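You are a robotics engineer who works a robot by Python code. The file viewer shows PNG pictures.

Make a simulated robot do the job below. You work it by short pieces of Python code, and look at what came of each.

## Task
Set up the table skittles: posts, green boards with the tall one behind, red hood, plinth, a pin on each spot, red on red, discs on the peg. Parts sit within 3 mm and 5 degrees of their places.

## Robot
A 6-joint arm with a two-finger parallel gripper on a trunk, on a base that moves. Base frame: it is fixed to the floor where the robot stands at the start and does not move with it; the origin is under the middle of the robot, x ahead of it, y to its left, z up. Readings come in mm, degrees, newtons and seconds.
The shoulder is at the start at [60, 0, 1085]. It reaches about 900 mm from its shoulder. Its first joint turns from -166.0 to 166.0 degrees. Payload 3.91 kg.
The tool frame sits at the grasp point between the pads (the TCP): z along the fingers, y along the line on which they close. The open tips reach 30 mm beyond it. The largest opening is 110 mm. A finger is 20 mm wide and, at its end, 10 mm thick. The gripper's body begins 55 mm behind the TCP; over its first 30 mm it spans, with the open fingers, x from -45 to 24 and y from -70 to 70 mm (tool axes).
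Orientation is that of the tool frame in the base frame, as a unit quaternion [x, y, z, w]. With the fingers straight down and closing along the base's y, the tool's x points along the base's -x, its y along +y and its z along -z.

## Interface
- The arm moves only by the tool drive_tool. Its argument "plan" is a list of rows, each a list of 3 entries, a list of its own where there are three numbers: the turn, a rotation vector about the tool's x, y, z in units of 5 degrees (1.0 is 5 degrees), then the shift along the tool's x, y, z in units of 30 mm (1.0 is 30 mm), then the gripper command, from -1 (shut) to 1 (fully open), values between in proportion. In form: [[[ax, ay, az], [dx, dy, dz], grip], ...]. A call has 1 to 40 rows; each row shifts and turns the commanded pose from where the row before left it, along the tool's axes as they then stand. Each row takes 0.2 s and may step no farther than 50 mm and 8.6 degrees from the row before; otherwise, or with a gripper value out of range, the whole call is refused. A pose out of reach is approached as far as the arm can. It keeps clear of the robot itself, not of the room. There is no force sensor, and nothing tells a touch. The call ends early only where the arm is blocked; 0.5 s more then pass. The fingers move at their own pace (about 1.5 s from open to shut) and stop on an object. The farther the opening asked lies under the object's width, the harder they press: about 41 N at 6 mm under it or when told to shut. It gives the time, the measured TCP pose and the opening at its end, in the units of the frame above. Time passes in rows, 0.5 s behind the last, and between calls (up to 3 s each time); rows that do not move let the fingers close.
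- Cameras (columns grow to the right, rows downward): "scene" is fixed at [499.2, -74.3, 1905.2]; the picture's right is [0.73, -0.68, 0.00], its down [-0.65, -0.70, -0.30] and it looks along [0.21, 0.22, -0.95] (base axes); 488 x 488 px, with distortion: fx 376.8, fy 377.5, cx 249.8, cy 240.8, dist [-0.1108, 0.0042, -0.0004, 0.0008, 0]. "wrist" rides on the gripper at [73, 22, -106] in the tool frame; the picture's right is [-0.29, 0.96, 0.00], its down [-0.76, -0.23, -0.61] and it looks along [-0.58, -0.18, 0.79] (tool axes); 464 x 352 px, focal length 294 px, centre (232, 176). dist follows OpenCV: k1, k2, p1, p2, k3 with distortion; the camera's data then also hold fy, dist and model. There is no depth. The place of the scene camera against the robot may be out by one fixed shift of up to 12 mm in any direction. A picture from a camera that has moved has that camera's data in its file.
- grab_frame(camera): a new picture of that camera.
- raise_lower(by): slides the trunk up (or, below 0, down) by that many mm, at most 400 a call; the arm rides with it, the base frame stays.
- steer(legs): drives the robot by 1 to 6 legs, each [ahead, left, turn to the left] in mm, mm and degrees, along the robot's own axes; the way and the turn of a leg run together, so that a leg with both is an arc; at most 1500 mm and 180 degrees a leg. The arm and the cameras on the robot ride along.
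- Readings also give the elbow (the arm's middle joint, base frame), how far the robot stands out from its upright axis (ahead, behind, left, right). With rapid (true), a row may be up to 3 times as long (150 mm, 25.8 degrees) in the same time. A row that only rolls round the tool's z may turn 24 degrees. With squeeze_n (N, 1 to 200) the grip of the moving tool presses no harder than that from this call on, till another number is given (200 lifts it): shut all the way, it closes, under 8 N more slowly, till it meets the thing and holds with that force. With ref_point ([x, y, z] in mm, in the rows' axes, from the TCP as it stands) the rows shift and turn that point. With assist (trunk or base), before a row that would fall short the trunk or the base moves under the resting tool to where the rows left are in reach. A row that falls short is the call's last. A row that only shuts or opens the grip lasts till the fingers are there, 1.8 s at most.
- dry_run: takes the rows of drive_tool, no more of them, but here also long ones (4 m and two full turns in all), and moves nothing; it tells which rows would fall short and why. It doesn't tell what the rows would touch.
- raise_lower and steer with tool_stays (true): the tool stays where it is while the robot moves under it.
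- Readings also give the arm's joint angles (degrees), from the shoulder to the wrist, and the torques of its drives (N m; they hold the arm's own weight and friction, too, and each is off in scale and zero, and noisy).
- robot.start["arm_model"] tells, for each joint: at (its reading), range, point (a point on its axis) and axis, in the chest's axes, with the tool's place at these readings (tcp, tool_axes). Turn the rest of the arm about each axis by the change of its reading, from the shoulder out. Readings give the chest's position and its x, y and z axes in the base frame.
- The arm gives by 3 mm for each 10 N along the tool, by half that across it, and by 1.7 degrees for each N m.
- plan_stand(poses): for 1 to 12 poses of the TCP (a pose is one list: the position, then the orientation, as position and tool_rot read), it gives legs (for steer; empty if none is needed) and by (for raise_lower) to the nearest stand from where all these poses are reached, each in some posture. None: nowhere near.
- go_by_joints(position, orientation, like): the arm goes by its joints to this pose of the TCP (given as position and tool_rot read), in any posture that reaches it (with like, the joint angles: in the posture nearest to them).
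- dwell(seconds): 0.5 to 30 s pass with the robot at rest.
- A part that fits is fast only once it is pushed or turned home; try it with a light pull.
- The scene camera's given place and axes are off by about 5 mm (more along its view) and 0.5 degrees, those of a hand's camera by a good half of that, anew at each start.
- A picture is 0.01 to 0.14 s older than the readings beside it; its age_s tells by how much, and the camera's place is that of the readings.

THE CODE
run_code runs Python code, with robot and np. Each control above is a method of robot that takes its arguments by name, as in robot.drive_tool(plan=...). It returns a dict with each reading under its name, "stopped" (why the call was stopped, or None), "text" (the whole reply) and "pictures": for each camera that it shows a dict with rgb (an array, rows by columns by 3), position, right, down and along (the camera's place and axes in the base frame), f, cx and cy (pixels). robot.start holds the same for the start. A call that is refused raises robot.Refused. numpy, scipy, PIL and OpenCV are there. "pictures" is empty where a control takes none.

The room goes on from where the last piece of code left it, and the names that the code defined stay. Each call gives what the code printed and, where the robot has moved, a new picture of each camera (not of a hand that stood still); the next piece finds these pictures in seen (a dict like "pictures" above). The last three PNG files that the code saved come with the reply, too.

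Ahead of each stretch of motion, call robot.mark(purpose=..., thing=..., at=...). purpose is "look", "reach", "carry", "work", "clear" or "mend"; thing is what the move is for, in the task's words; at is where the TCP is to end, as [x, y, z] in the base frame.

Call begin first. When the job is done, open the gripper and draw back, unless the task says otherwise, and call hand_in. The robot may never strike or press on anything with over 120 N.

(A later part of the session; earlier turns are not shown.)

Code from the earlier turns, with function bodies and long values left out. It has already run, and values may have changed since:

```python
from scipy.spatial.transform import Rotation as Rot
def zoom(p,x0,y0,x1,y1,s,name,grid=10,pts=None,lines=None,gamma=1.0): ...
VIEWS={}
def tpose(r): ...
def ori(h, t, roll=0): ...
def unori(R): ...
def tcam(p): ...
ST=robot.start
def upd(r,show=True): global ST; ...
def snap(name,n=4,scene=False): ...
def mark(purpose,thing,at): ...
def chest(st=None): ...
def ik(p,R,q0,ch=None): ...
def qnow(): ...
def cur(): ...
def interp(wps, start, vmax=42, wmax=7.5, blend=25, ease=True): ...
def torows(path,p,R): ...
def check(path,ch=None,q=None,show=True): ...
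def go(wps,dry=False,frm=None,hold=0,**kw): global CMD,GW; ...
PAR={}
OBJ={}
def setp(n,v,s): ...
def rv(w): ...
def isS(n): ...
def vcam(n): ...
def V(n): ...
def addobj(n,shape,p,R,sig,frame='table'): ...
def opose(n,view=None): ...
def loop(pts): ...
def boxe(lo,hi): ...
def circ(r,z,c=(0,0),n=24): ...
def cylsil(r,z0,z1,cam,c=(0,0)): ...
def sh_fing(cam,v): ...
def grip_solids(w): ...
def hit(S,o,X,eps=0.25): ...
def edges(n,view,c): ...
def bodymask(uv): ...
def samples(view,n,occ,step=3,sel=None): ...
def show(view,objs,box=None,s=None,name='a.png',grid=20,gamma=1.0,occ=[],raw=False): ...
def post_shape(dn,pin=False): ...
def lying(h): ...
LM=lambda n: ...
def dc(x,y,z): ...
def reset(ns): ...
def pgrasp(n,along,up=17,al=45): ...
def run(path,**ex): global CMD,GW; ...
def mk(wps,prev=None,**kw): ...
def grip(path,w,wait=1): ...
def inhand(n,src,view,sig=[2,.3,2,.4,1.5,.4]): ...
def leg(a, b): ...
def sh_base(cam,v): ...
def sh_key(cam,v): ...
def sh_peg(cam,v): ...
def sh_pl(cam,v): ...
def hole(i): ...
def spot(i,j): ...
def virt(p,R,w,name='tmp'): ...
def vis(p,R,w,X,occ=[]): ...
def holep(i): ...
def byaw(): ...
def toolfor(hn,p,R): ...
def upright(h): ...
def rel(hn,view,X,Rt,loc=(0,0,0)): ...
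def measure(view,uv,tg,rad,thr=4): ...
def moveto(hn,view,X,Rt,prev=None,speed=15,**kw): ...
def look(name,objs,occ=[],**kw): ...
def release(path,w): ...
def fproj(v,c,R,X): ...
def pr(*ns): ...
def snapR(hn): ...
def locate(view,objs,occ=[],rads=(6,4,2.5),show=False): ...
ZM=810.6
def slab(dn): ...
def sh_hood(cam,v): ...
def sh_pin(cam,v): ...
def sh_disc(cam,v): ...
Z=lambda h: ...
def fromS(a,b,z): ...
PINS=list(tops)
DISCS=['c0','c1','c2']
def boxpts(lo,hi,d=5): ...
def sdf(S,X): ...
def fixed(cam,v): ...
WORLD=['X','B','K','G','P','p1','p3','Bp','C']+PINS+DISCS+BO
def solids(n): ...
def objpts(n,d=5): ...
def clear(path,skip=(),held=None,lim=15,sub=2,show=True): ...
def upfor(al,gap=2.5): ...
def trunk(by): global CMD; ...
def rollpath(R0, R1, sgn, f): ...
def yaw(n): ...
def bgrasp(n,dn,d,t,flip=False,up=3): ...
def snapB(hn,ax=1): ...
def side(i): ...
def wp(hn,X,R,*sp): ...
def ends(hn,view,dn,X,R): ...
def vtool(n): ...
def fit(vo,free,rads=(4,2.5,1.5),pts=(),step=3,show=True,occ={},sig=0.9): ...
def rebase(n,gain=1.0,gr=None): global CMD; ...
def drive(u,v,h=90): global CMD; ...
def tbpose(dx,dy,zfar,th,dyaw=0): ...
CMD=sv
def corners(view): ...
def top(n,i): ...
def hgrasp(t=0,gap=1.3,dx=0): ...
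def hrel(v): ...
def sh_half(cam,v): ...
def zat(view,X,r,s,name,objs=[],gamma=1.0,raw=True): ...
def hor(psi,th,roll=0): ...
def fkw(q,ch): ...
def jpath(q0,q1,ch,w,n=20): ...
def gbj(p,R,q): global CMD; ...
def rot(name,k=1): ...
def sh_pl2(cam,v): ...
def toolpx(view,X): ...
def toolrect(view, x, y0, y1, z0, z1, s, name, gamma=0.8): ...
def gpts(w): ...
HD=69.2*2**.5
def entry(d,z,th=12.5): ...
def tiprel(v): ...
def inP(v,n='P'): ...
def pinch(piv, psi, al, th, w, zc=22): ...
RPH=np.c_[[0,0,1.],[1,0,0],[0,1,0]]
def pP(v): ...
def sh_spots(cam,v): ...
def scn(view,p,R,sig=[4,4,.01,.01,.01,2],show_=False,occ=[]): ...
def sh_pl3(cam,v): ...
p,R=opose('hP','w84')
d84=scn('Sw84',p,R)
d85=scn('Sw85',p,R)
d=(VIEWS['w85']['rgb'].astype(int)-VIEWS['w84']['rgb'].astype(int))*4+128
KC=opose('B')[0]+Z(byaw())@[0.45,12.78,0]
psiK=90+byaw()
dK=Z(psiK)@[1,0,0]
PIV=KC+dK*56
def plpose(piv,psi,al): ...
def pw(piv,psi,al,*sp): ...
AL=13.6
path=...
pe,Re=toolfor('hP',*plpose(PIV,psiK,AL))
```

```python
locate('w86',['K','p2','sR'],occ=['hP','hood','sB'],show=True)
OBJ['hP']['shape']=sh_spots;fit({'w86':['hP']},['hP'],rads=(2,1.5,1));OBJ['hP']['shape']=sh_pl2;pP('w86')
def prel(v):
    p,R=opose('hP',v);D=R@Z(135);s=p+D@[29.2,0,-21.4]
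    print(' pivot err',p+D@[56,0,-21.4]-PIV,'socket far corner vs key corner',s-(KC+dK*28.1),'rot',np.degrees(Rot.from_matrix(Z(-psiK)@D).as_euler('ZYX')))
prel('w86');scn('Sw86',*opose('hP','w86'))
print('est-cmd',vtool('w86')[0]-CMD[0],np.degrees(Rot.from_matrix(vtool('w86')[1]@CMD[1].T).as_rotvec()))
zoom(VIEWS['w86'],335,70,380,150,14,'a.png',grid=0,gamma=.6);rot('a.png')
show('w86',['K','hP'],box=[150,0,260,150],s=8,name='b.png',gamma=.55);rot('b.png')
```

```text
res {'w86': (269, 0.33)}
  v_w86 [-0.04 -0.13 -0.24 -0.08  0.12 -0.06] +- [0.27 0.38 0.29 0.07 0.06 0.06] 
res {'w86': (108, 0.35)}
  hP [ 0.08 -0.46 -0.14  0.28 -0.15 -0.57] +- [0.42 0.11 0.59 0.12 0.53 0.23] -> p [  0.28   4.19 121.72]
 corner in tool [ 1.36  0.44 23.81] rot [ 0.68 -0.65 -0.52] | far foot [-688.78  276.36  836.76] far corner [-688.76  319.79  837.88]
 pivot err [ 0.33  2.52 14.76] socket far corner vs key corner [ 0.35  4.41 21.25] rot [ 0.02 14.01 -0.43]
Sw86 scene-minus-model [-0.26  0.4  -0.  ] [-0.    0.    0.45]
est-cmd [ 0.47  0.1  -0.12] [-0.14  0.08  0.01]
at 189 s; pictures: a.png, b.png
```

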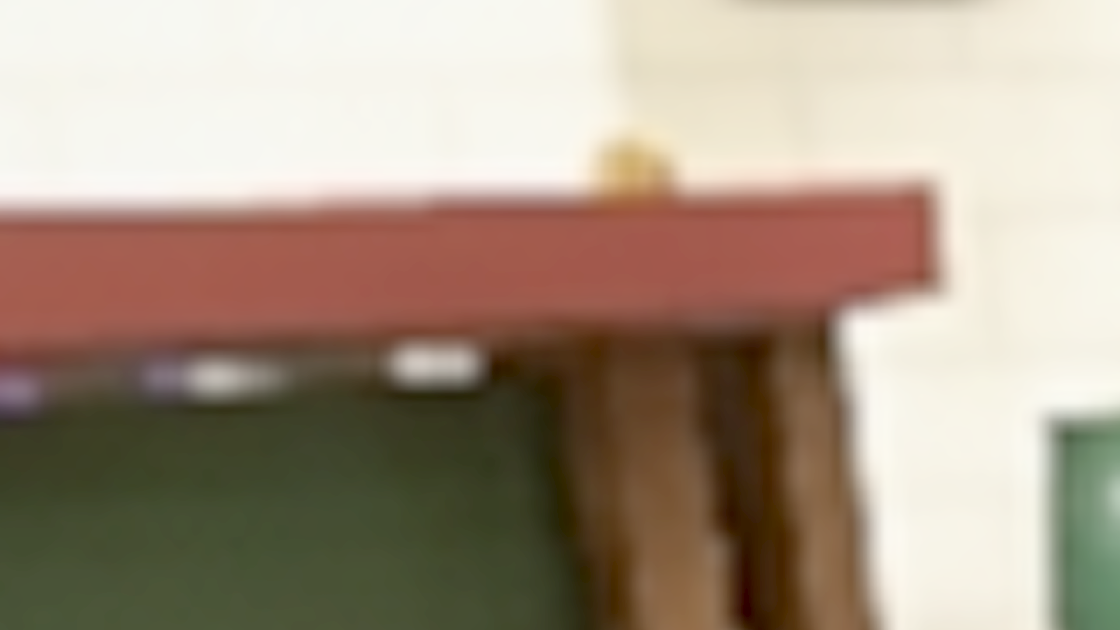

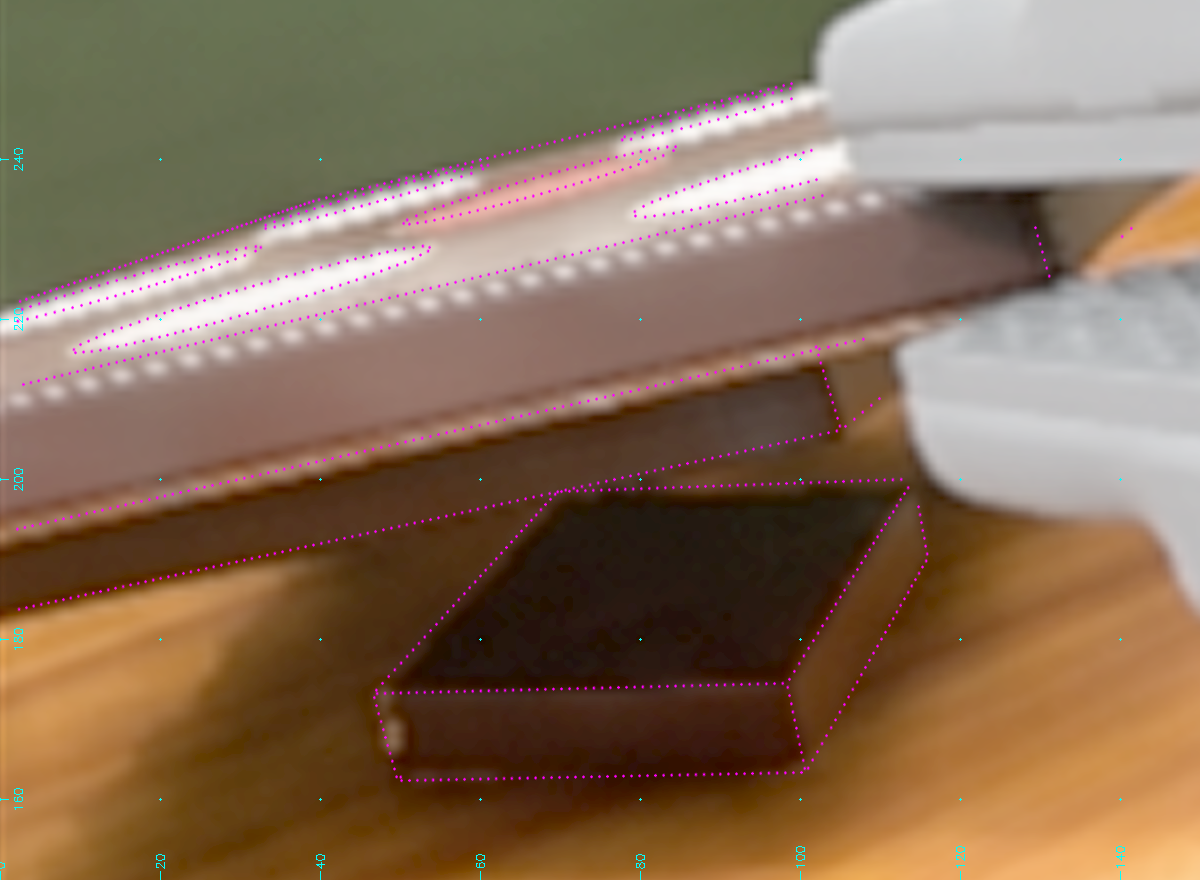

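```python
p1=CMD[0]+[-.2,0,-13.7];p2=p1-dK*5.0
run(mk([(p1,CMD[1],0,6)])+[(p1-dK*2.5,CMD[1],0),(p2,CMD[1],0)])
look('w87',['K','p2','sR'],occ=['hP','hood','sB'],scene=True)
OBJ['hP']['shape']=sh_spots;fit({'w87':['hP']},['hP'],rads=(2,1.5,1));OBJ['hP']['shape']=sh_pl2;pP('w87')
prel('w87');scn('Sw87',*opose('hP','w87'))
show('w87',['K','hP'],box=[150,0,260,150],s=8,name='b.png',gamma=.55);rot('b.png')
```

```text
t 190.4 stop None | p [-687.5   103.01  882.2 ] ori [ 0.44  0.03 76.88] w 8.9 | q [-39.1, 67.5, 0.0, 89.1, 44.8, -59.3, 73.5] | base [-413.42 -494.5 ] 89.9 sh z 1083.4
   meas-cmd [0.82 0.29 0.7 ] [ 0.08 -0.19 -0.03] tq [-0.42, -22.42, -0.27, -2.08, -0.52, -1.75, 0.05]
w87 corr [-0.47 -0.05 -0.79 -0.06  0.07 -0.05] est-cmd [ 0.8   0.26 -0.21] [-0.06 -0.02 -0.05]
res {'w87': (110, 0.32)}
  hP [-0.1  -0.66 -0.21  0.49 -0.54 -0.56] +- [0.42 0.11 0.59 0.11 0.52 0.22] -> p [  0.1    3.99 121.65]
 corner in tool [ 1.85  0.6  23.74] rot [ 0.89 -1.05 -0.51] | far foot [-687.82  271.36  822.85] far corner [-687.47  314.79  823.87]
 pivot err [ 1.29 -2.49  0.85] socket far corner vs key corner [ 1.09 -0.57  7.4 ] rot [-0.46 14.14 -0.62]
Sw87 scene-minus-model [-0.95  1.01  0.  ] [0.   0.   0.71]
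at 190 s; pictures: scene, wrist, b.png
```

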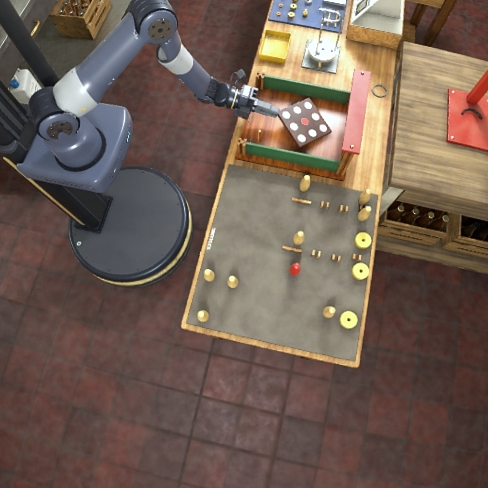

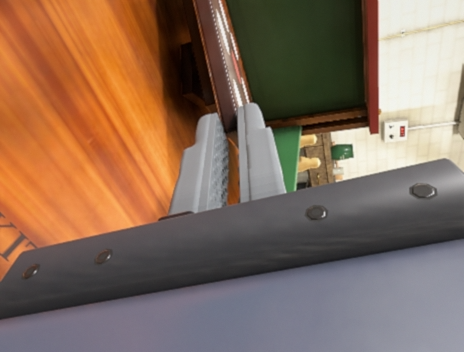

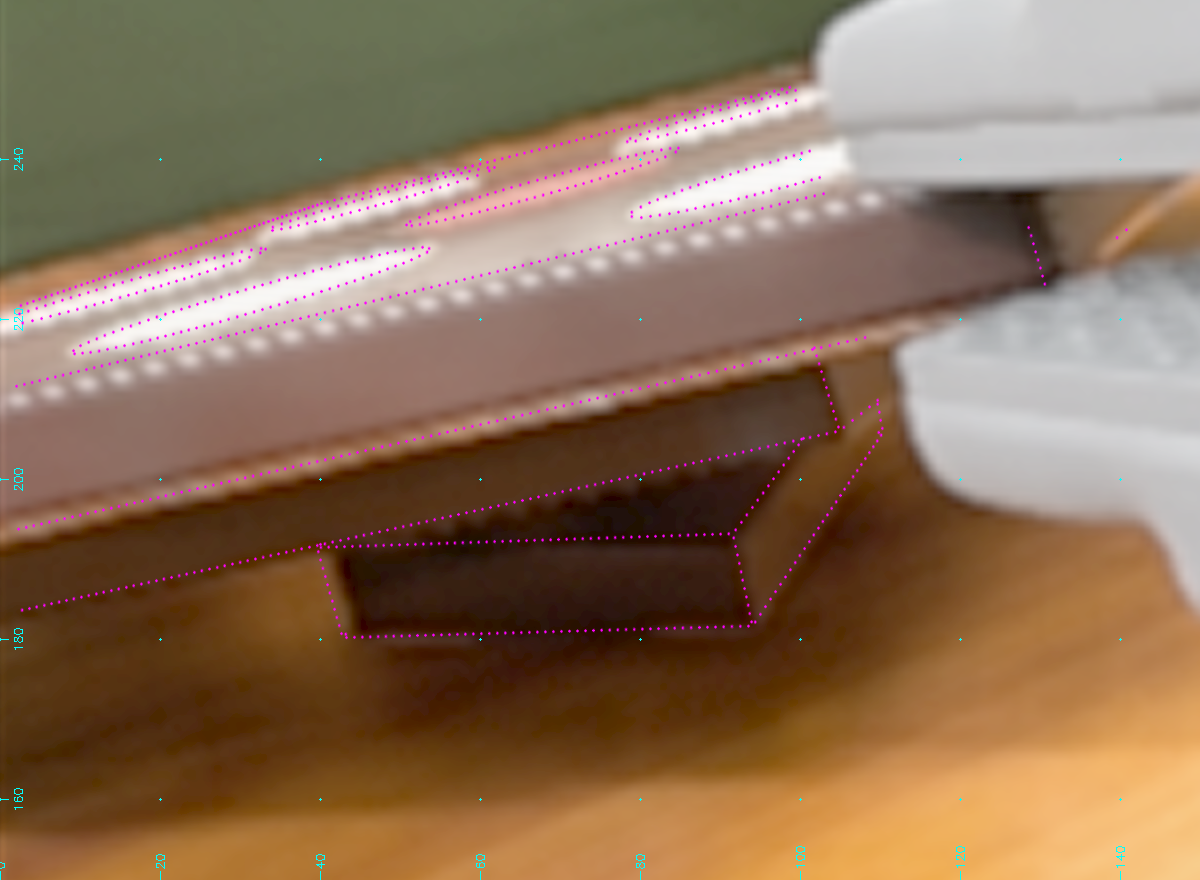

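```python
a,B=vtool('w87');print(a,[(a+B@[0,-86/2-10,30])[2],(a+B@[0,-86/2-15,1])[2]])
run([(CMD[0],CMD[1],w) for w in np.linspace(9,86,9)[1:]])
look('w88',['p2','sR'],occ=['hood','sB'],scene=True)
addobj('PS',sh_pl2,KC+[0,0,21.4],Z(psiK-135),[2,2,3,3,3,2])
fit({'w88':['PS']},['PS'],rads=(5,3,2,1.5))
fit({'w88':['PS','p2','sR']},['PS','v_w88'],rads=(2,1.5),occ={'w88':['hood','sB']})
scn('Sw88',*opose('PS'))
show('w88',['PS'],box=[80,0,300,220],s=5,name='a.png',gamma=.6);rot('a.png')
show('Sw88',['PS'],box=[240,80,350,170],s=10,name='b.png')
```

```text
[-687.53  102.97  881.29] [np.float64(822.8244331660068), np.float64(824.6074482925874)]
t 193.3 stop None | p [-687.28  101.4   883.  ] ori [ 0.51 -0.23 76.36] w 85.9 | q [-39.1, 67.2, 0.0, 89.3, 45.0, -58.8, 73.3] | base [-413.42 -494.5 ] 89.9 sh z 1083.4
   meas-cmd [ 1.05 -1.32  1.5 ] [-0.44  0.06  0.04] tq [0.14, -21.08, -0.29, -2.09, -0.34, -1.47, 0.01]
w88 corr [ 0.79 -1.17 -1.13 -0.07  0.04 -0.04] est-cmd [ 0.98 -0.51  0.17] [-0.41 -0.04  0.03]
res {'w88': (384, 0.26)}
  PS [-0.07 -2.41  0.63 -0.43  0.28  0.08] +- [0.21 0.39 0.19 0.09 0.09 0.1 ] -> p [-689.33  215.44  844.03]
res {'w88': (570, 0.27)}
  PS [-0.02 -2.27  0.65 -0.43  0.28  0.07] +- [0.36 0.6  0.3  0.11 0.12 0.12] -> p [-689.28  215.58  844.05]
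  v_w88 [ 0.84 -1.02 -1.13 -0.07  0.04 -0.05] +- [0.37 0.48 0.3  0.07 0.07 0.06] 
Sw88 scene-minus-model [-0.47  1.67 -0.  ] [ 0.   -0.   -0.05]
at 193 s; pictures: scene, wrist, a.png, b.png
```

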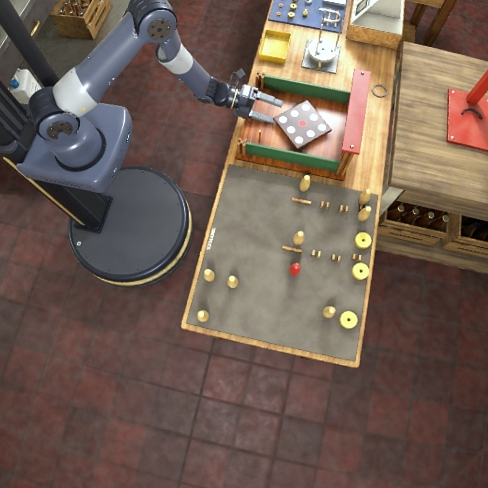

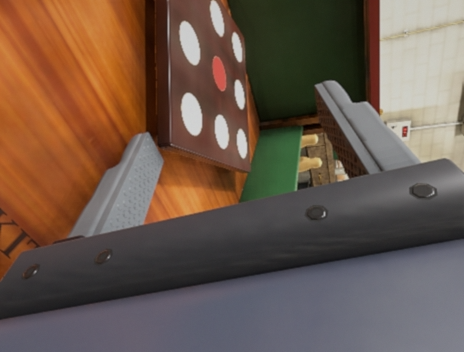

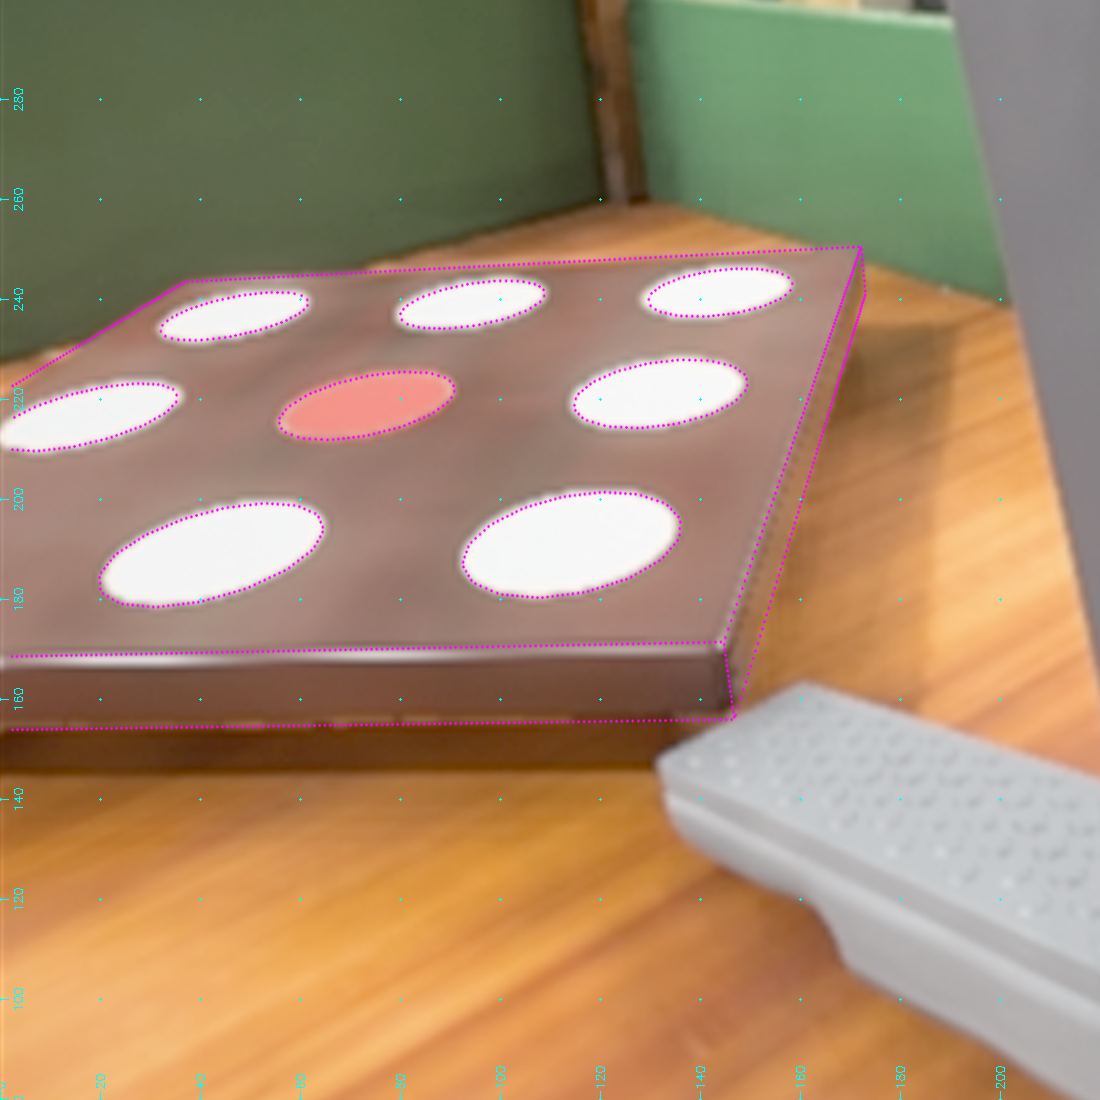

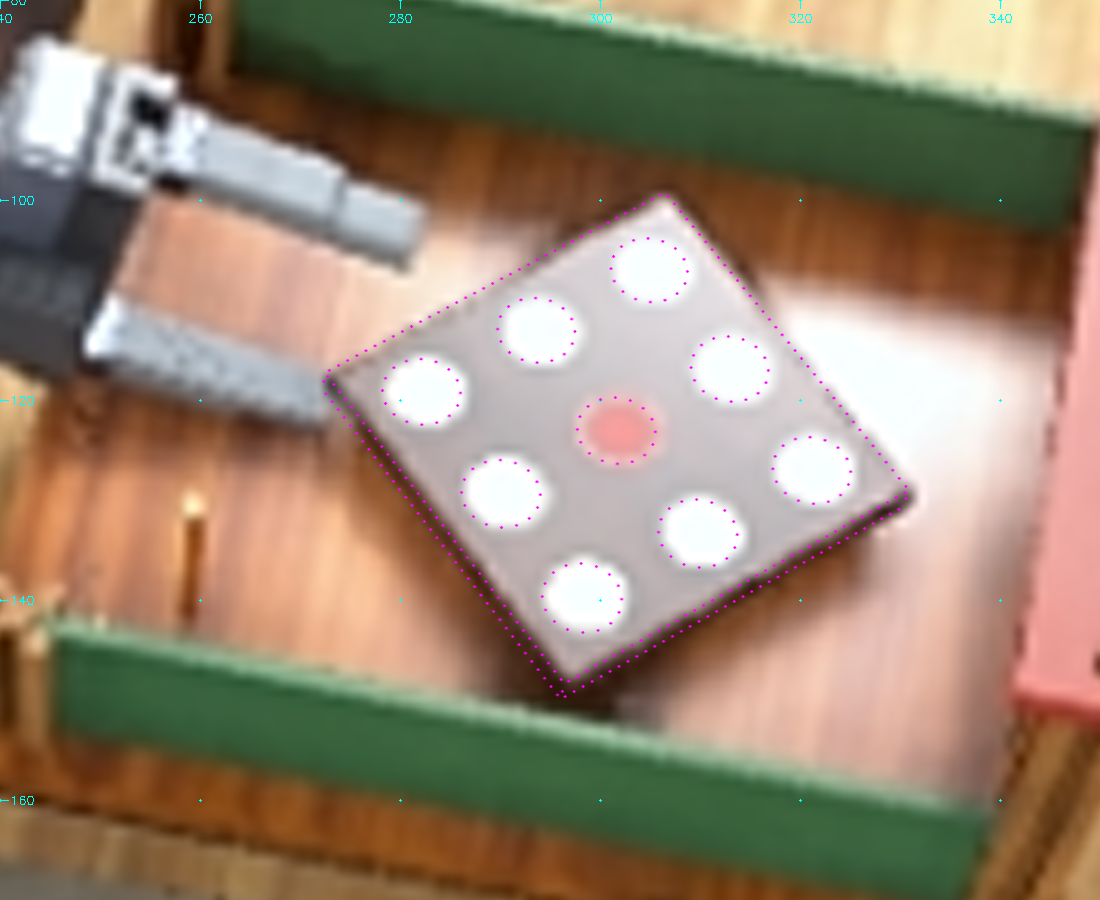

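```python
OBJ['PS']['p']=np.array([-689.5,217.1,843.7]);OBJ['PS']['R']=Z(psiK-135+.05);setp('PS',np.zeros(6),np.array([.5,.6,.4,.01,.01,.3]))
WORLD.append('PS')
for n in PINS+DISCS:
    p,R=opose(n);addobj('tmpN',OBJ[n]['shape'],p,R,[3,3,.01,.01,.01,.01]);fit({'Sw88':['tmpN']},['tmpN'],rads=(2,1.5,1),show=False);print(n,p,PAR['tmpN'][:2])
p0,R0=CMD
path=mk([(p0-dK*22+[0,0,1],R0,86,14),(p0-dK*45+[10,0,45],R0,70,30),(p0-dK*60+[35,0,115],hor(90,22),52,34)])
ok,Q=check(path);clear(path,lim=20)
n0p=opose('n0')[0];ch=chest();ST2=np.array([-330,-236.])
pT=np.r_[n0p[:2]-(ST2-ch[:2]),1000.];RT_=ori(90,0)
q1,e=ik(pT,RT_,[-18,45,95,0,40,18]);print(pT,q1,e)
jp=jpath(Q[-1],q1,ch,52,14)
for x in jp: print(x[0].round(0),x[1][:,2].round(2),round(min((v@x[1].T+x[0])[:,2].min() for v in gpts(52).values())))
clear(jp,lim=60)
ch2=ch.copy();ch2[:2]=ST2
for n in PINS+DISCS:
    p=opose(n)[0]+[0,0,44 if n[0]=='n' else 32];q,e=ik(p,ori(90,0),[0,60,60,0,60,0],ch2);print(n,q.round(0),round(e,1))
for p in([-689,283,888],[-755,217,888],[-605,90,854],[-689,283,985]):
    q,e=ik(np.array(p,float),ori(90,0),[0,60,60,0,60,0],ch2);print(p,q.round(0),round(e,1))
```

```text
n0 [-475.65  261.55  810.6 ] [0.02 0.47]
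n1 [-298.25  272.21  810.6 ] [0.19 1.63]
nr [-204.7   278.86  810.6 ] [1.25 1.48]
n2 [-105.75  394.67  810.6 ] [1.59 0.95]
n3 [-129.96  113.88  810.6 ] [0.48 0.26]
n4 [-133.49   43.61  810.6 ] [0.03 0.38]
n5 [-18.71  55.29 810.6 ] [0.67 0.01]
n6 [-472.4   448.76  810.6 ] [0.49 0.29]
n7 [-417.13  454.45  810.6 ] [0.16 0.67]
c0 [-341.04  466.8   810.6 ] [0.06 0.55]
c1 [-245.28  471.92  810.6 ] [0.32 0.72]
c2 [-98.32 457.62 810.6 ] [0.95 0.47]
rows 7 ik err 0.03 margin [122.  50.  45. 108.  53.  97.] max step [1. 7. 4. 4. 6. 5.] end [-40.  42. 107.  56. -46.  62.]
clear: [(('fing', 'B'), (1.2, 0)), (('fing', 'PS'), (3.8, 0)), (('house', 'B'), (7.8, 0)), (('fing', 'X'), (18.3, 0))]
[-560.96    6.3  1000.  ] [-18.57  35.19  84.7   -0.02  60.11  18.47] 0.0028471600157791268
[-653.   43.  996.] [-0.    0.93 -0.37] 952
[-670.   50.  991.] [-0.09  0.89 -0.44] 945
[-683.   54.  987.] [-0.18  0.85 -0.5 ] 940
[-693.   55.  983.] [-0.25  0.79 -0.56] 936
[-700.   55.  980.] [-0.3   0.72 -0.62] 932
[-701.   52.  977.] [-0.34  0.65 -0.68] 930
[-699.   49.  975.] [-0.36  0.57 -0.74] 928
[-691.   44.  974.] [-0.36  0.49 -0.8 ] 927
[-679.   39.  973.] [-0.34  0.41 -0.85] 928
[-663.   33.  974.] [-0.3   0.32 -0.9 ] 931
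[-642.   27.  977.] [-0.24  0.24 -0.94] 936
[-618.   20.  982.] [-0.17  0.16 -0.97] 944
[-591.   14.  989.] [-0.09  0.08 -0.99] 955
[-561.    6. 1000.] [-0.  0. -1.] 970
clear: []
n0 [-19.  51.  88.  -0.  41.  18.] 0.0
n1 [ 4. 50. 91. -0. 39. -4.] 0.0
nr [ 15.  52.  86.  -0.  42. -15.] 0.0
n2 [ 21.  69.  48.  -0.  62. -21.] 0.0
n3 [ 34.  43. 110.  -0.  27. -34.] 0.0
n4 [ 42.  39. 121.  -0.  20. -42.] 0.0
n5 [ 53.  45. 103.  -0.  32. -53.] 0.0
n6 [-13.  74.  38.  -0.  68.  13.] 0.0
n7 [-8. 73. 40. -0. 67.  8.] 0.0
c0 [-1. 75. 37. -0. 67.  1.] 0.0
c1 [ 7. 77. 33. -0. 70. -7.] 0.0
c2 [ 20.  83.  22.  -0.  75. -20.] 0.0
[-689, 283, 888] [-38.  61.  58.  -0.  61.  38.] 0.0
[-755, 217, 888] [-47.  61.  59.  -0.  60.  47.] 0.0
[-605, 90, 854] [-46.  45. 104.  -0.  31.  46.] 0.0
[-689, 283, 985] [-38.  53.  55.  -0.  72.  38.] 0.0
at 193 s; pictures: none, as the robot has not moved
```

```python
for n in PINS:
    p,R=opose(n);addobj('tmpN',OBJ[n]['shape'],p,R,[3,3,.01,.01,.01,.01]);fit({'Sw88':['tmpN']},['tmpN'],rads=(2,1.5,1),show=False)
    OBJ[n]['p']=p+[PAR['tmpN'][0]-.3,PAR['tmpN'][1]-.4,0];setp(n,np.zeros(6),np.array([1,1,0,0,0,0.]))
mark('clear','plinth',path[-1][0])
run(path)
snap('w89',scene=True)
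n0p=opose('n0')[0]
mark('reach','pin',n0p+[0,0,44])
gbj(pT,RT_,q1)
drive(*ST2)
look('w90',[],scene=True)
show('w90',['n0','sR','p2','B'],box=[0,0,464,352],s=2.5,name='a.png')
print(cur()[0],n0p)
```

```text
t 195.7 stop None | p [-652.64   43.12  997.2 ] ori [-0.32 -0.04 67.99] w 52.5 | q [-40.1, 41.5, 0.0, 106.7, 55.9, -46.2, 62.0] | base [-413.42 -494.5 ] 89.9 sh z 1083.4
   meas-cmd [0.84 0.41 0.7 ] [-0.01  0.04 -0.32] tq [0.25, -15.77, -0.07, -2.74, -0.47, -1.27, 0.05]
t 199.3 stop None | p [-561.23    6.92  999.1 ] ori [89.71  0.1   0.05] w 52.5 | q [-18.6, 35.1, 0.0, 84.7, 0.0, 60.1, 18.7] | base [-413.42 -494.5 ] 89.9 sh z 1083.4
t 201.2 stop None | p [-477.86  259.68 1000.6 ] ori [89.71  0.26  0.01] w 52.5 | q [-18.6, 35.0, 0.0, 84.8, 0.0, 60.0, 18.8] | base [-330.13 -238.52] 89.9 sh z 1083.5
[-331.56 -239.36 1083.5    89.91]
w90 corr [0.34 0.26 0.29 0.   0.   0.  ] est-cmd [-0.34 -0.26 -0.29] [-0.02 -0.08  0.11]
[-477.86  259.68 1000.6 ] [-475.93  261.62  810.6 ]
at 201 s; pictures: scene, wrist, a.png
```

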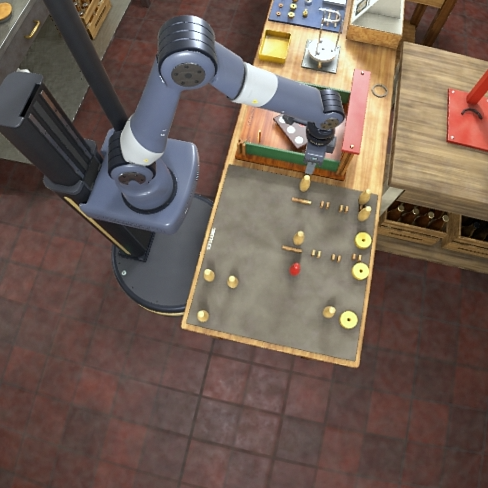

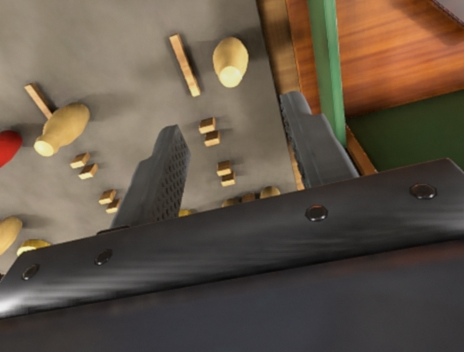

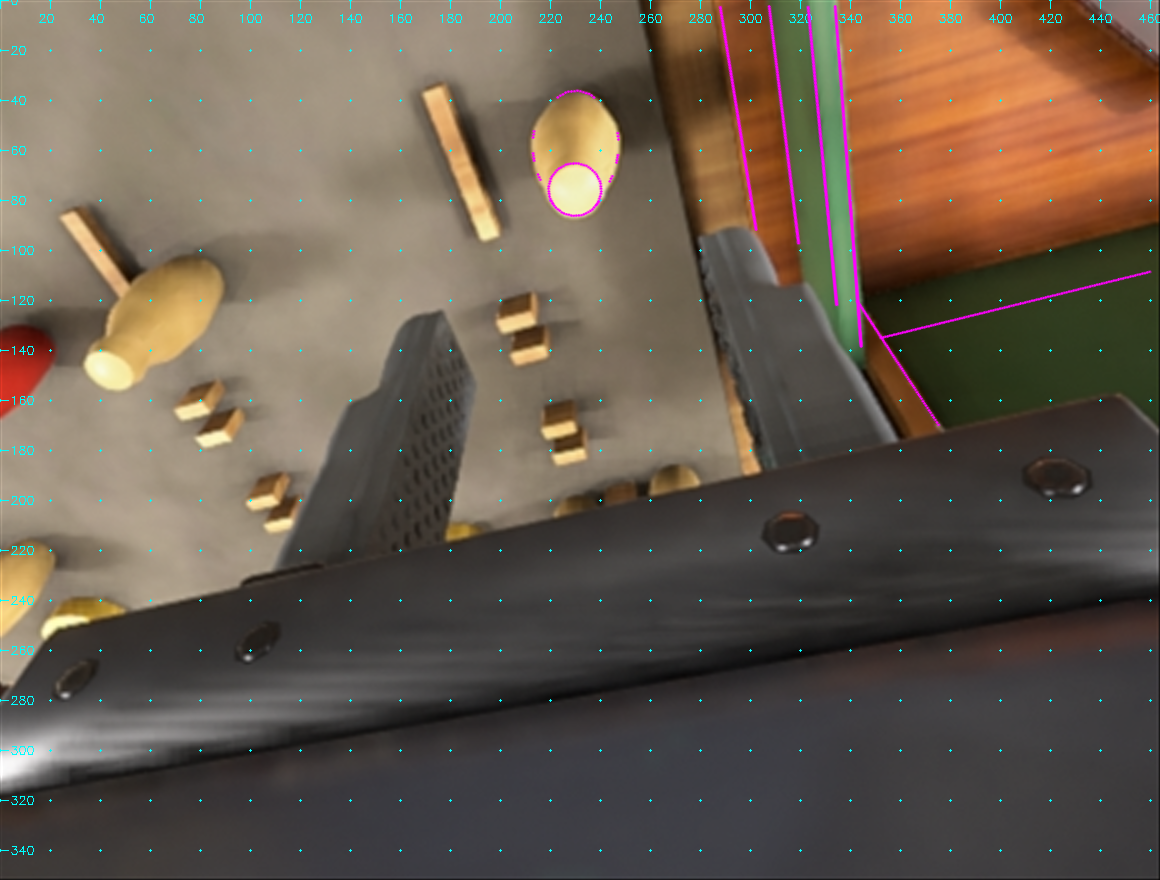

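```python
RV=ori(90,0);GZ=44.
def topick(n,path=None,h=90):
    p=opose(n)[0];R=ori(h,0)
    return grip(mk([(p+[0,0,GZ+70],R,48,36),(p+[0,0,GZ+12],R,48,30),(p+[0,0,GZ],R,48,14)],path),0)
def held(n,view):
    a,B=vtool(view);p=opose(n)[0];pl=B.T@(p-a);print('by readings',pl);pl[1]=.2
    addobj('hN',sh_pin,pl,np.diag([-1,1,-1.]),[2,.4,.7,.3,1,0],'tool')
    fit({view:['hN']},['hN'],rads=(5,3,2,1.5))
    if n in WORLD: WORLD.remove(n)
path=topick('n0');check(path);clear(path,skip=['n0'])
run(path);look('w91',[],scene=True);held('n0','w91')
show('w91',['hN'],box=[150,30,330,230],s=5,name='a.png',raw=False)
```

```text
rows 8 ik err 0.00 margin [145.  66.  64. 164.  57. 153.] max step [0. 4. 1. 0. 5. 0.] end [-18.  52.  87.  -0.  41.  18.]
clear: [(('fing', 'X'), (6.2, 7))]
t 203.5 stop None | p [-475.1   262.27  853.7 ] ori [90.37 -0.25 -0.26] w 28.7 | q [-18.4, 51.6, 0.0, 87.4, -0.2, 41.2, 18.1] | base [-330.11 -238.66] 89.9 sh z 1083.5
   meas-cmd [ 0.83  0.65 -0.9 ] [-0.25 -0.26  0.37] tq [0.04, -18.87, -0.15, -2.97, -0.02, -0.22, -0.06]
w91 corr [ 0.52 -0.26  0.07  0.    0.    0.  ] est-cmd [ 0.31  0.91 -0.97] [-0.2  -0.29  0.36]
by readings [ 0.76  0.54 43.03]
res {'w91': (51, 0.23)}
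  hN [-0.44  0.04  0.15 -0.03 -0.22  0.  ] +- [0.3  0.2  0.59 0.17 0.27 0.  ] -> p [ 0.31  0.24 43.18]
at 204 s; pictures: scene, wrist, a.png
```

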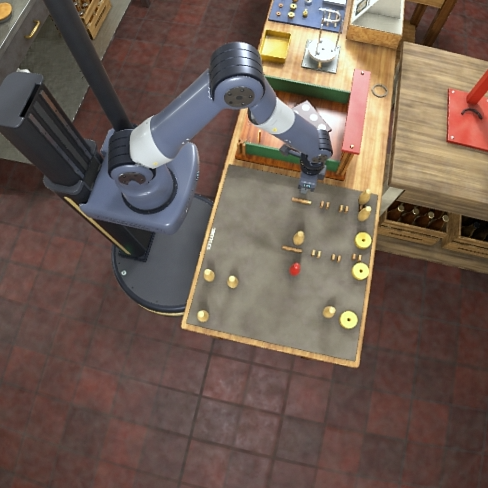

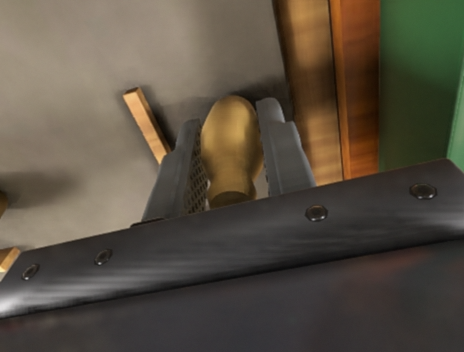

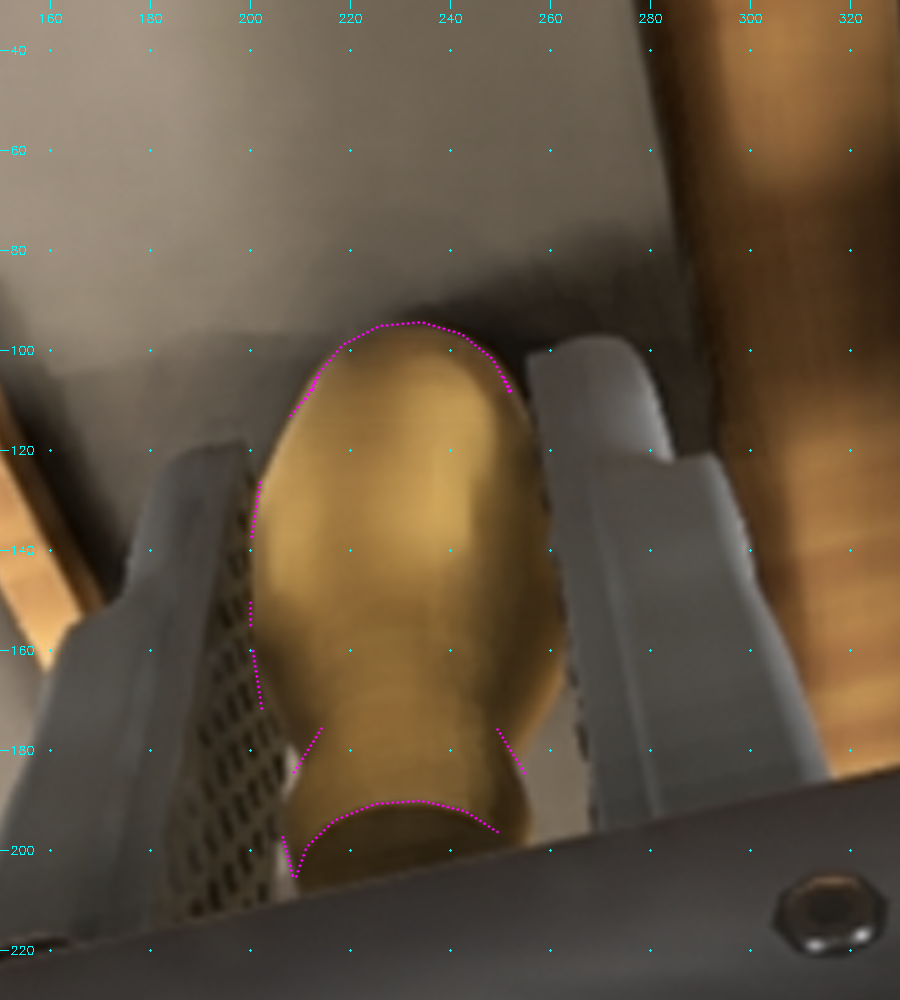

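```python
def SPOT(i,j):
    p,R=opose('PS');return p+R@Z(45)@np.array([i,j,0])*PAR['dP'][1]/2**.5
print(SPOT(0,2),SPOT(1,1))
def tospot(ij,hov=7,h=90,zs=None):
    X=SPOT(*ij);R=ori(h,0);a=opose('hN')[0];off=-R@a;p0=CMD[0];tgt=X+off
    d=(tgt-p0)*[1,1,0];L=np.linalg.norm(d);d/=L;zs=zs or 935+a[2]
    w=[(p0+[0,0,55],CMD[1],0,34),(np.r_[p0[:2]+d[:2]*18,906+a[2]],CMD[1],0,40)]
    w+=[(np.r_[tgt[:2]-d[:2]*min(110,L/2),zs],R,0,42),(np.r_[tgt[:2]-d[:2]*14,zs-4],R,0,38),(tgt+[0,0,60],R,0,34),(tgt+[0,0,hov],R,0,26)]
    return mk(w),tgt
path,tgt=tospot((0,2),zs=965);check(path);clear(path,held='hN',lim=20)
mark('carry','pin',tgt);run(path)
PLACED=[]
def hover(v,ij):
    look(v,['PS'],occ=['hN','hood']+PLACED,scene=True)
    fit({v:['hN']},['hN'],rads=(2,1.5),show=False)
    print('pin in hand',opose('hN')[0],'foot-spot',opose('hN',v)[0]-SPOT(*ij))
    show(v,['PS','hN'],box=[40,0,440,260],s=2.8,name='a.png',occ=PLACED)
hover('w92',(0,2))
```

```text
[-689.38  282.44  843.7 ] [-656.77  249.71  843.7 ]
rows 11 ik err 0.01 margin [126.  57.  55. 164.  48. 134.] max step [4. 4. 6. 0. 5. 4.] end [-38.  61.  58.  -0.  61.  38.]
clear: [(('held', 'PS'), (6.7, 10)), (('box', 'hood'), (11.9, 9)), (('held', 'X'), (17.4, 0))]
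t 206.5 stop None | p [-688.97  282.97  894.6 ] ori [90.37 -0.25 -0.26] w 28.6 | q [-38.0, 60.9, 0.0, 57.6, -0.1, 61.8, 37.6] | base [-330.11 -238.66] 89.9 sh z 1082.6
   meas-cmd [0.17 0.22 0.72] [-0.25 -0.26  0.37] tq [-0.02, -23.31, -0.18, -5.32, -0.05, -0.15, -0.03]
w92 corr [-0.12  0.81  0.67  0.02  0.04 -0.01] est-cmd [-0.74  0.33  0.56] [-0.24 -0.25  0.26]
pin in hand [ 0.19  0.25 43.12] foot-spot [-0.56  0.27  7.62]
at 207 s; pictures: scene, wrist, a.png
```

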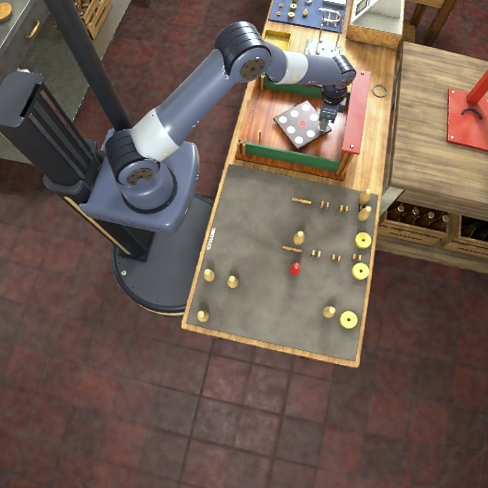

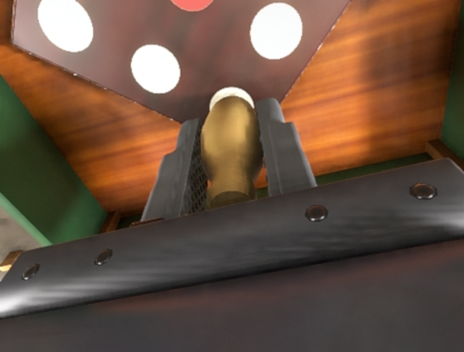

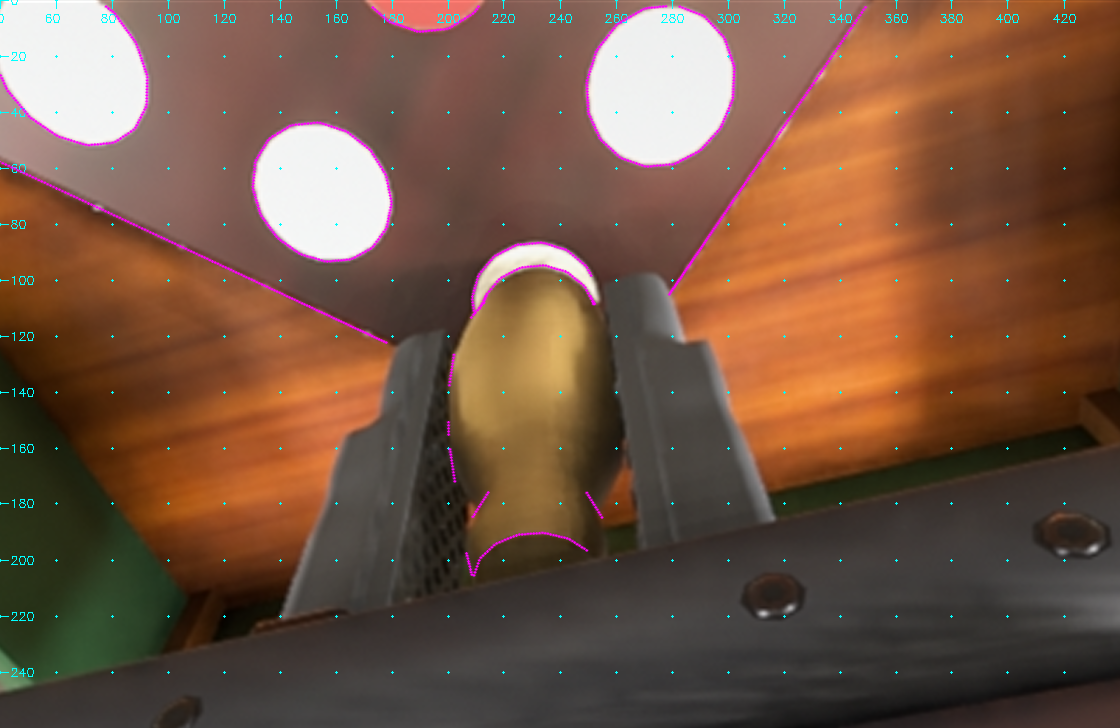

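```python
def setdown(v,n,ij):
    e=opose('hN',v)[0]-SPOT(*ij);p=CMD[0]-e*[.7,.7,1]-[0,0,.3]
    path=mk([(p,CMD[1],0,5)]);run(path)
    OBJ[n]['p']=SPOT(*ij);setp(n,np.zeros(6),np.array([2,2,0,0,0,0.]));WORLD.append(n);PLACED.append(n);WHERE[n]=ij
WHERE={}
def away(nxt):
    # open, rise clear of the pins, and head for the next thing
    p0,R=CMD;tgt=opose(nxt)[0];d=(tgt-p0)*[1,1,0];L=np.linalg.norm(d);d/=L
    mark('clear','pin',p0+[0,0,75]);run([(p0,R,46)]+mk([(p0+[0,0,78],R,46,34)],[(p0,R,46)])[1:]) if False else None
    path=[(p0,R,46)]
    path=mk([(p0+[0,0,70],R,46,34),(p0+d*20+[0,0,88],R,48,40),(np.r_[tgt[:2]-d[:2]*22,ZM+GZ+92],RV,48,42),(tgt+[0,0,GZ+66],RV,48,36),(tgt+[0,0,GZ+12],RV,48,30),(tgt+[0,0,GZ],RV,48,14)],path)
    return grip(path,0),tgt+[0,0,GZ]
def nextpin(nxt,v):
    path,t=away(nxt);ok,_=check(path);c=clear(path[:-1],lim=12)
    assert ok and all(x[0]>3.5 for x in c.values()),c
    mark('clear','pin',CMD[0]);run(path[:1]);mark('reach','red pin' if nxt=='nr' else 'pin',t);run(path[1:])
    look(v,[],scene=True);held(nxt,v)
setdown('w92','n0',(0,2))
nextpin('n1','w93')
show('w93',['hN'],box=[150,60,330,230],s=4,name='a.png')
show('Sw93',['n0'],box=[265,85,345,160],s=10,name='b.png')
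```

```text
t 207.3 stop None | p [-688.95  282.11  887.7 ] ori [90.37 -0.25 -0.26] w 28.6 | q [-38.0, 61.4, 0.0, 57.8, 0.0, 61.0, 37.6] | base [-330.05 -238.58] 89.9 sh z 1082.7
   meas-cmd [-0.21 -0.45  1.74] [-0.25 -0.26  0.37] tq [0.69, -20.17, 0.07, -4.28, -0.01, -0.54, -0.04]
rows 19 ik err 0.01 margin [126.  56.  55. 164.  47. 134.] max step [5. 4. 6. 0. 4. 5.] end [ 4. 51. 90. -0. 40. -4.]
clear: [(('fing', 'X'), (4.0, 16)), (('fing', 'n0'), (7.6, 0.5)), (('fing', 'n1'), (9.2, 15))]
t 207.9 stop None | p [-689.1   281.73  885.5 ] ori [90.37 -0.35 -0.31] w 46.4 | q [-37.9, 61.6, 0.0, 57.8, 0.0, 60.9, 37.5] | base [-330.05 -238.58] 89.9 sh z 1082.6
   meas-cmd [-0.35 -0.83 -0.46] [-0.35 -0.31  0.37] tq [-0.29, -23.24, -0.19, -4.56, -0.07, -0.29, -0.01]
t 212.4 stop None | p [-298.24  272.44  854.5 ] ori [90.37 -0.3  -0.16] w 28.5 | q [4.0, 50.5, 0.0, 89.8, -0.2, 40.0, -4.2] | base [-330.05 -238.58] 89.9 sh z 1083.8
   meas-cmd [ 0.12 -0.99 -0.1 ] [-0.3  -0.16  0.37] tq [0.02, -17.71, 0.03, -1.88, 0.01, -0.1, -0.04]
w93 corr [-0.32 -0.41 -0.36  0.    0.    0.  ] est-cmd [ 0.44 -0.58  0.26] [-0.27 -0.18  0.27]
by readings [-0.8   0.57 44.26]
res {'w93': (43, 0.24)}
  hN [-0.09 -0.09  0.16  0.05 -0.33  0.  ] +- [0.33 0.22 0.6  0.19 0.28 0.  ] -> p [-0.88  0.11 44.41]
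at 212 s; pictures: scene, wrist, a.png, b.png
```

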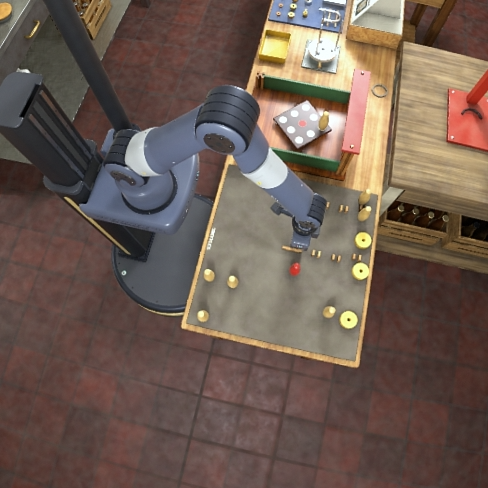

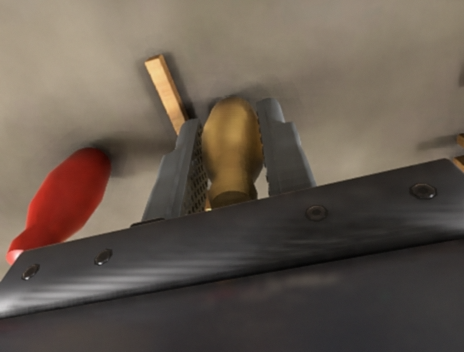

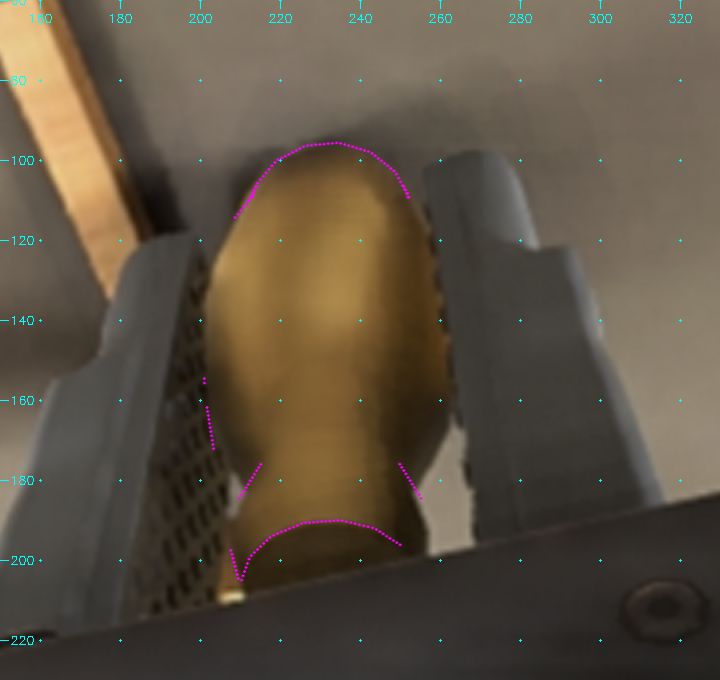

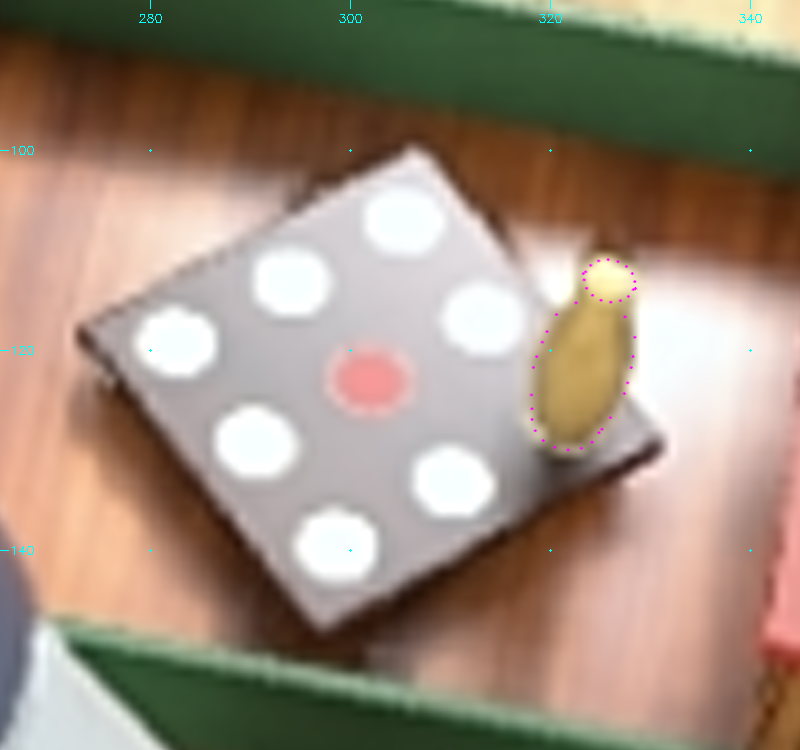

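```python
def setdown(v,n,ij):
    e=opose('hN',v)[0]-SPOT(*ij);assert np.hypot(*e[:2])<3.5 and 3<e[2]<11,e
    p=CMD[0]-e*[.7,.7,1]+[0,0,.5]
    run(mk([(p,CMD[1],0,5)]))
    OBJ[n]['p']=SPOT(*ij);setp(n,np.zeros(6),np.array([2,2,0,0,0,0.]));WORLD.append(n);PLACED.append(n);WHERE[n]=ij
def carry(n,ij,v,zs=None):
    assert 27<ST['gripper_width']<31 and abs(opose('hN')[0][0])<4
    path,tgt=tospot(ij,zs=zs);ok,_=check(path);c=clear(path,held='hN',lim=14)
    assert ok and all(x[0]>3.5 for x in c.values()),c
    mark('carry','red pin' if n=='nr' else 'pin',tgt);run(path);hover(v,ij)
def pinerr(v,names):
    for n in names:
        if len(samples(v,n,[m for m in PLACED if m!=n]+['hN'],3,None)[0])>15:
            fit({v:[n]},[n],rads=(3,2,1.5),show=False,occ={v:[m for m in PLACED if m!=n]+['hN']});print(' ',n,WHERE[n],(opose(n)[0]-SPOT(*WHERE[n]))[:2])
carry('n1',(-1,1),'w94');pinerr('w94',PLACED)
```

```text
rows 17 ik err 0.01 margin [121.  58.  56. 164.  47. 129.] max step [5. 4. 5. 0. 4. 5.] end [-43.  60.  59.  -0.  61.  43.]
clear: [(('held', 'PS'), (6.6, 16)), (('fing', 'n0'), (10.1, 16))]
t 216.2 stop None | p [-721.15  247.95  895.2 ] ori [90.37 -0.36 -0.06] w 28.5 | q [-42.5, 59.9, 0.0, 59.3, 0.1, 61.0, 42.1] | base [-330.05 -238.58] 89.9 sh z 1082.6
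   meas-cmd [ 0.86 -0.99  0.09] [-0.36 -0.06  0.37] tq [-0.07, -23.22, -0.18, -4.78, -0.03, -0.28, -0.03]
w94 corr [ 0.04 -0.83  0.2   0.03 -0.05  0.01] est-cmd [ 0.25 -0.91  0.23] [-0.29 -0.16  0.34]
pin in hand [-1.03  0.19 44.36] foot-spot [ 0.28 -0.98  7.28]
at 216 s; pictures: scene, wrist, a.png
```

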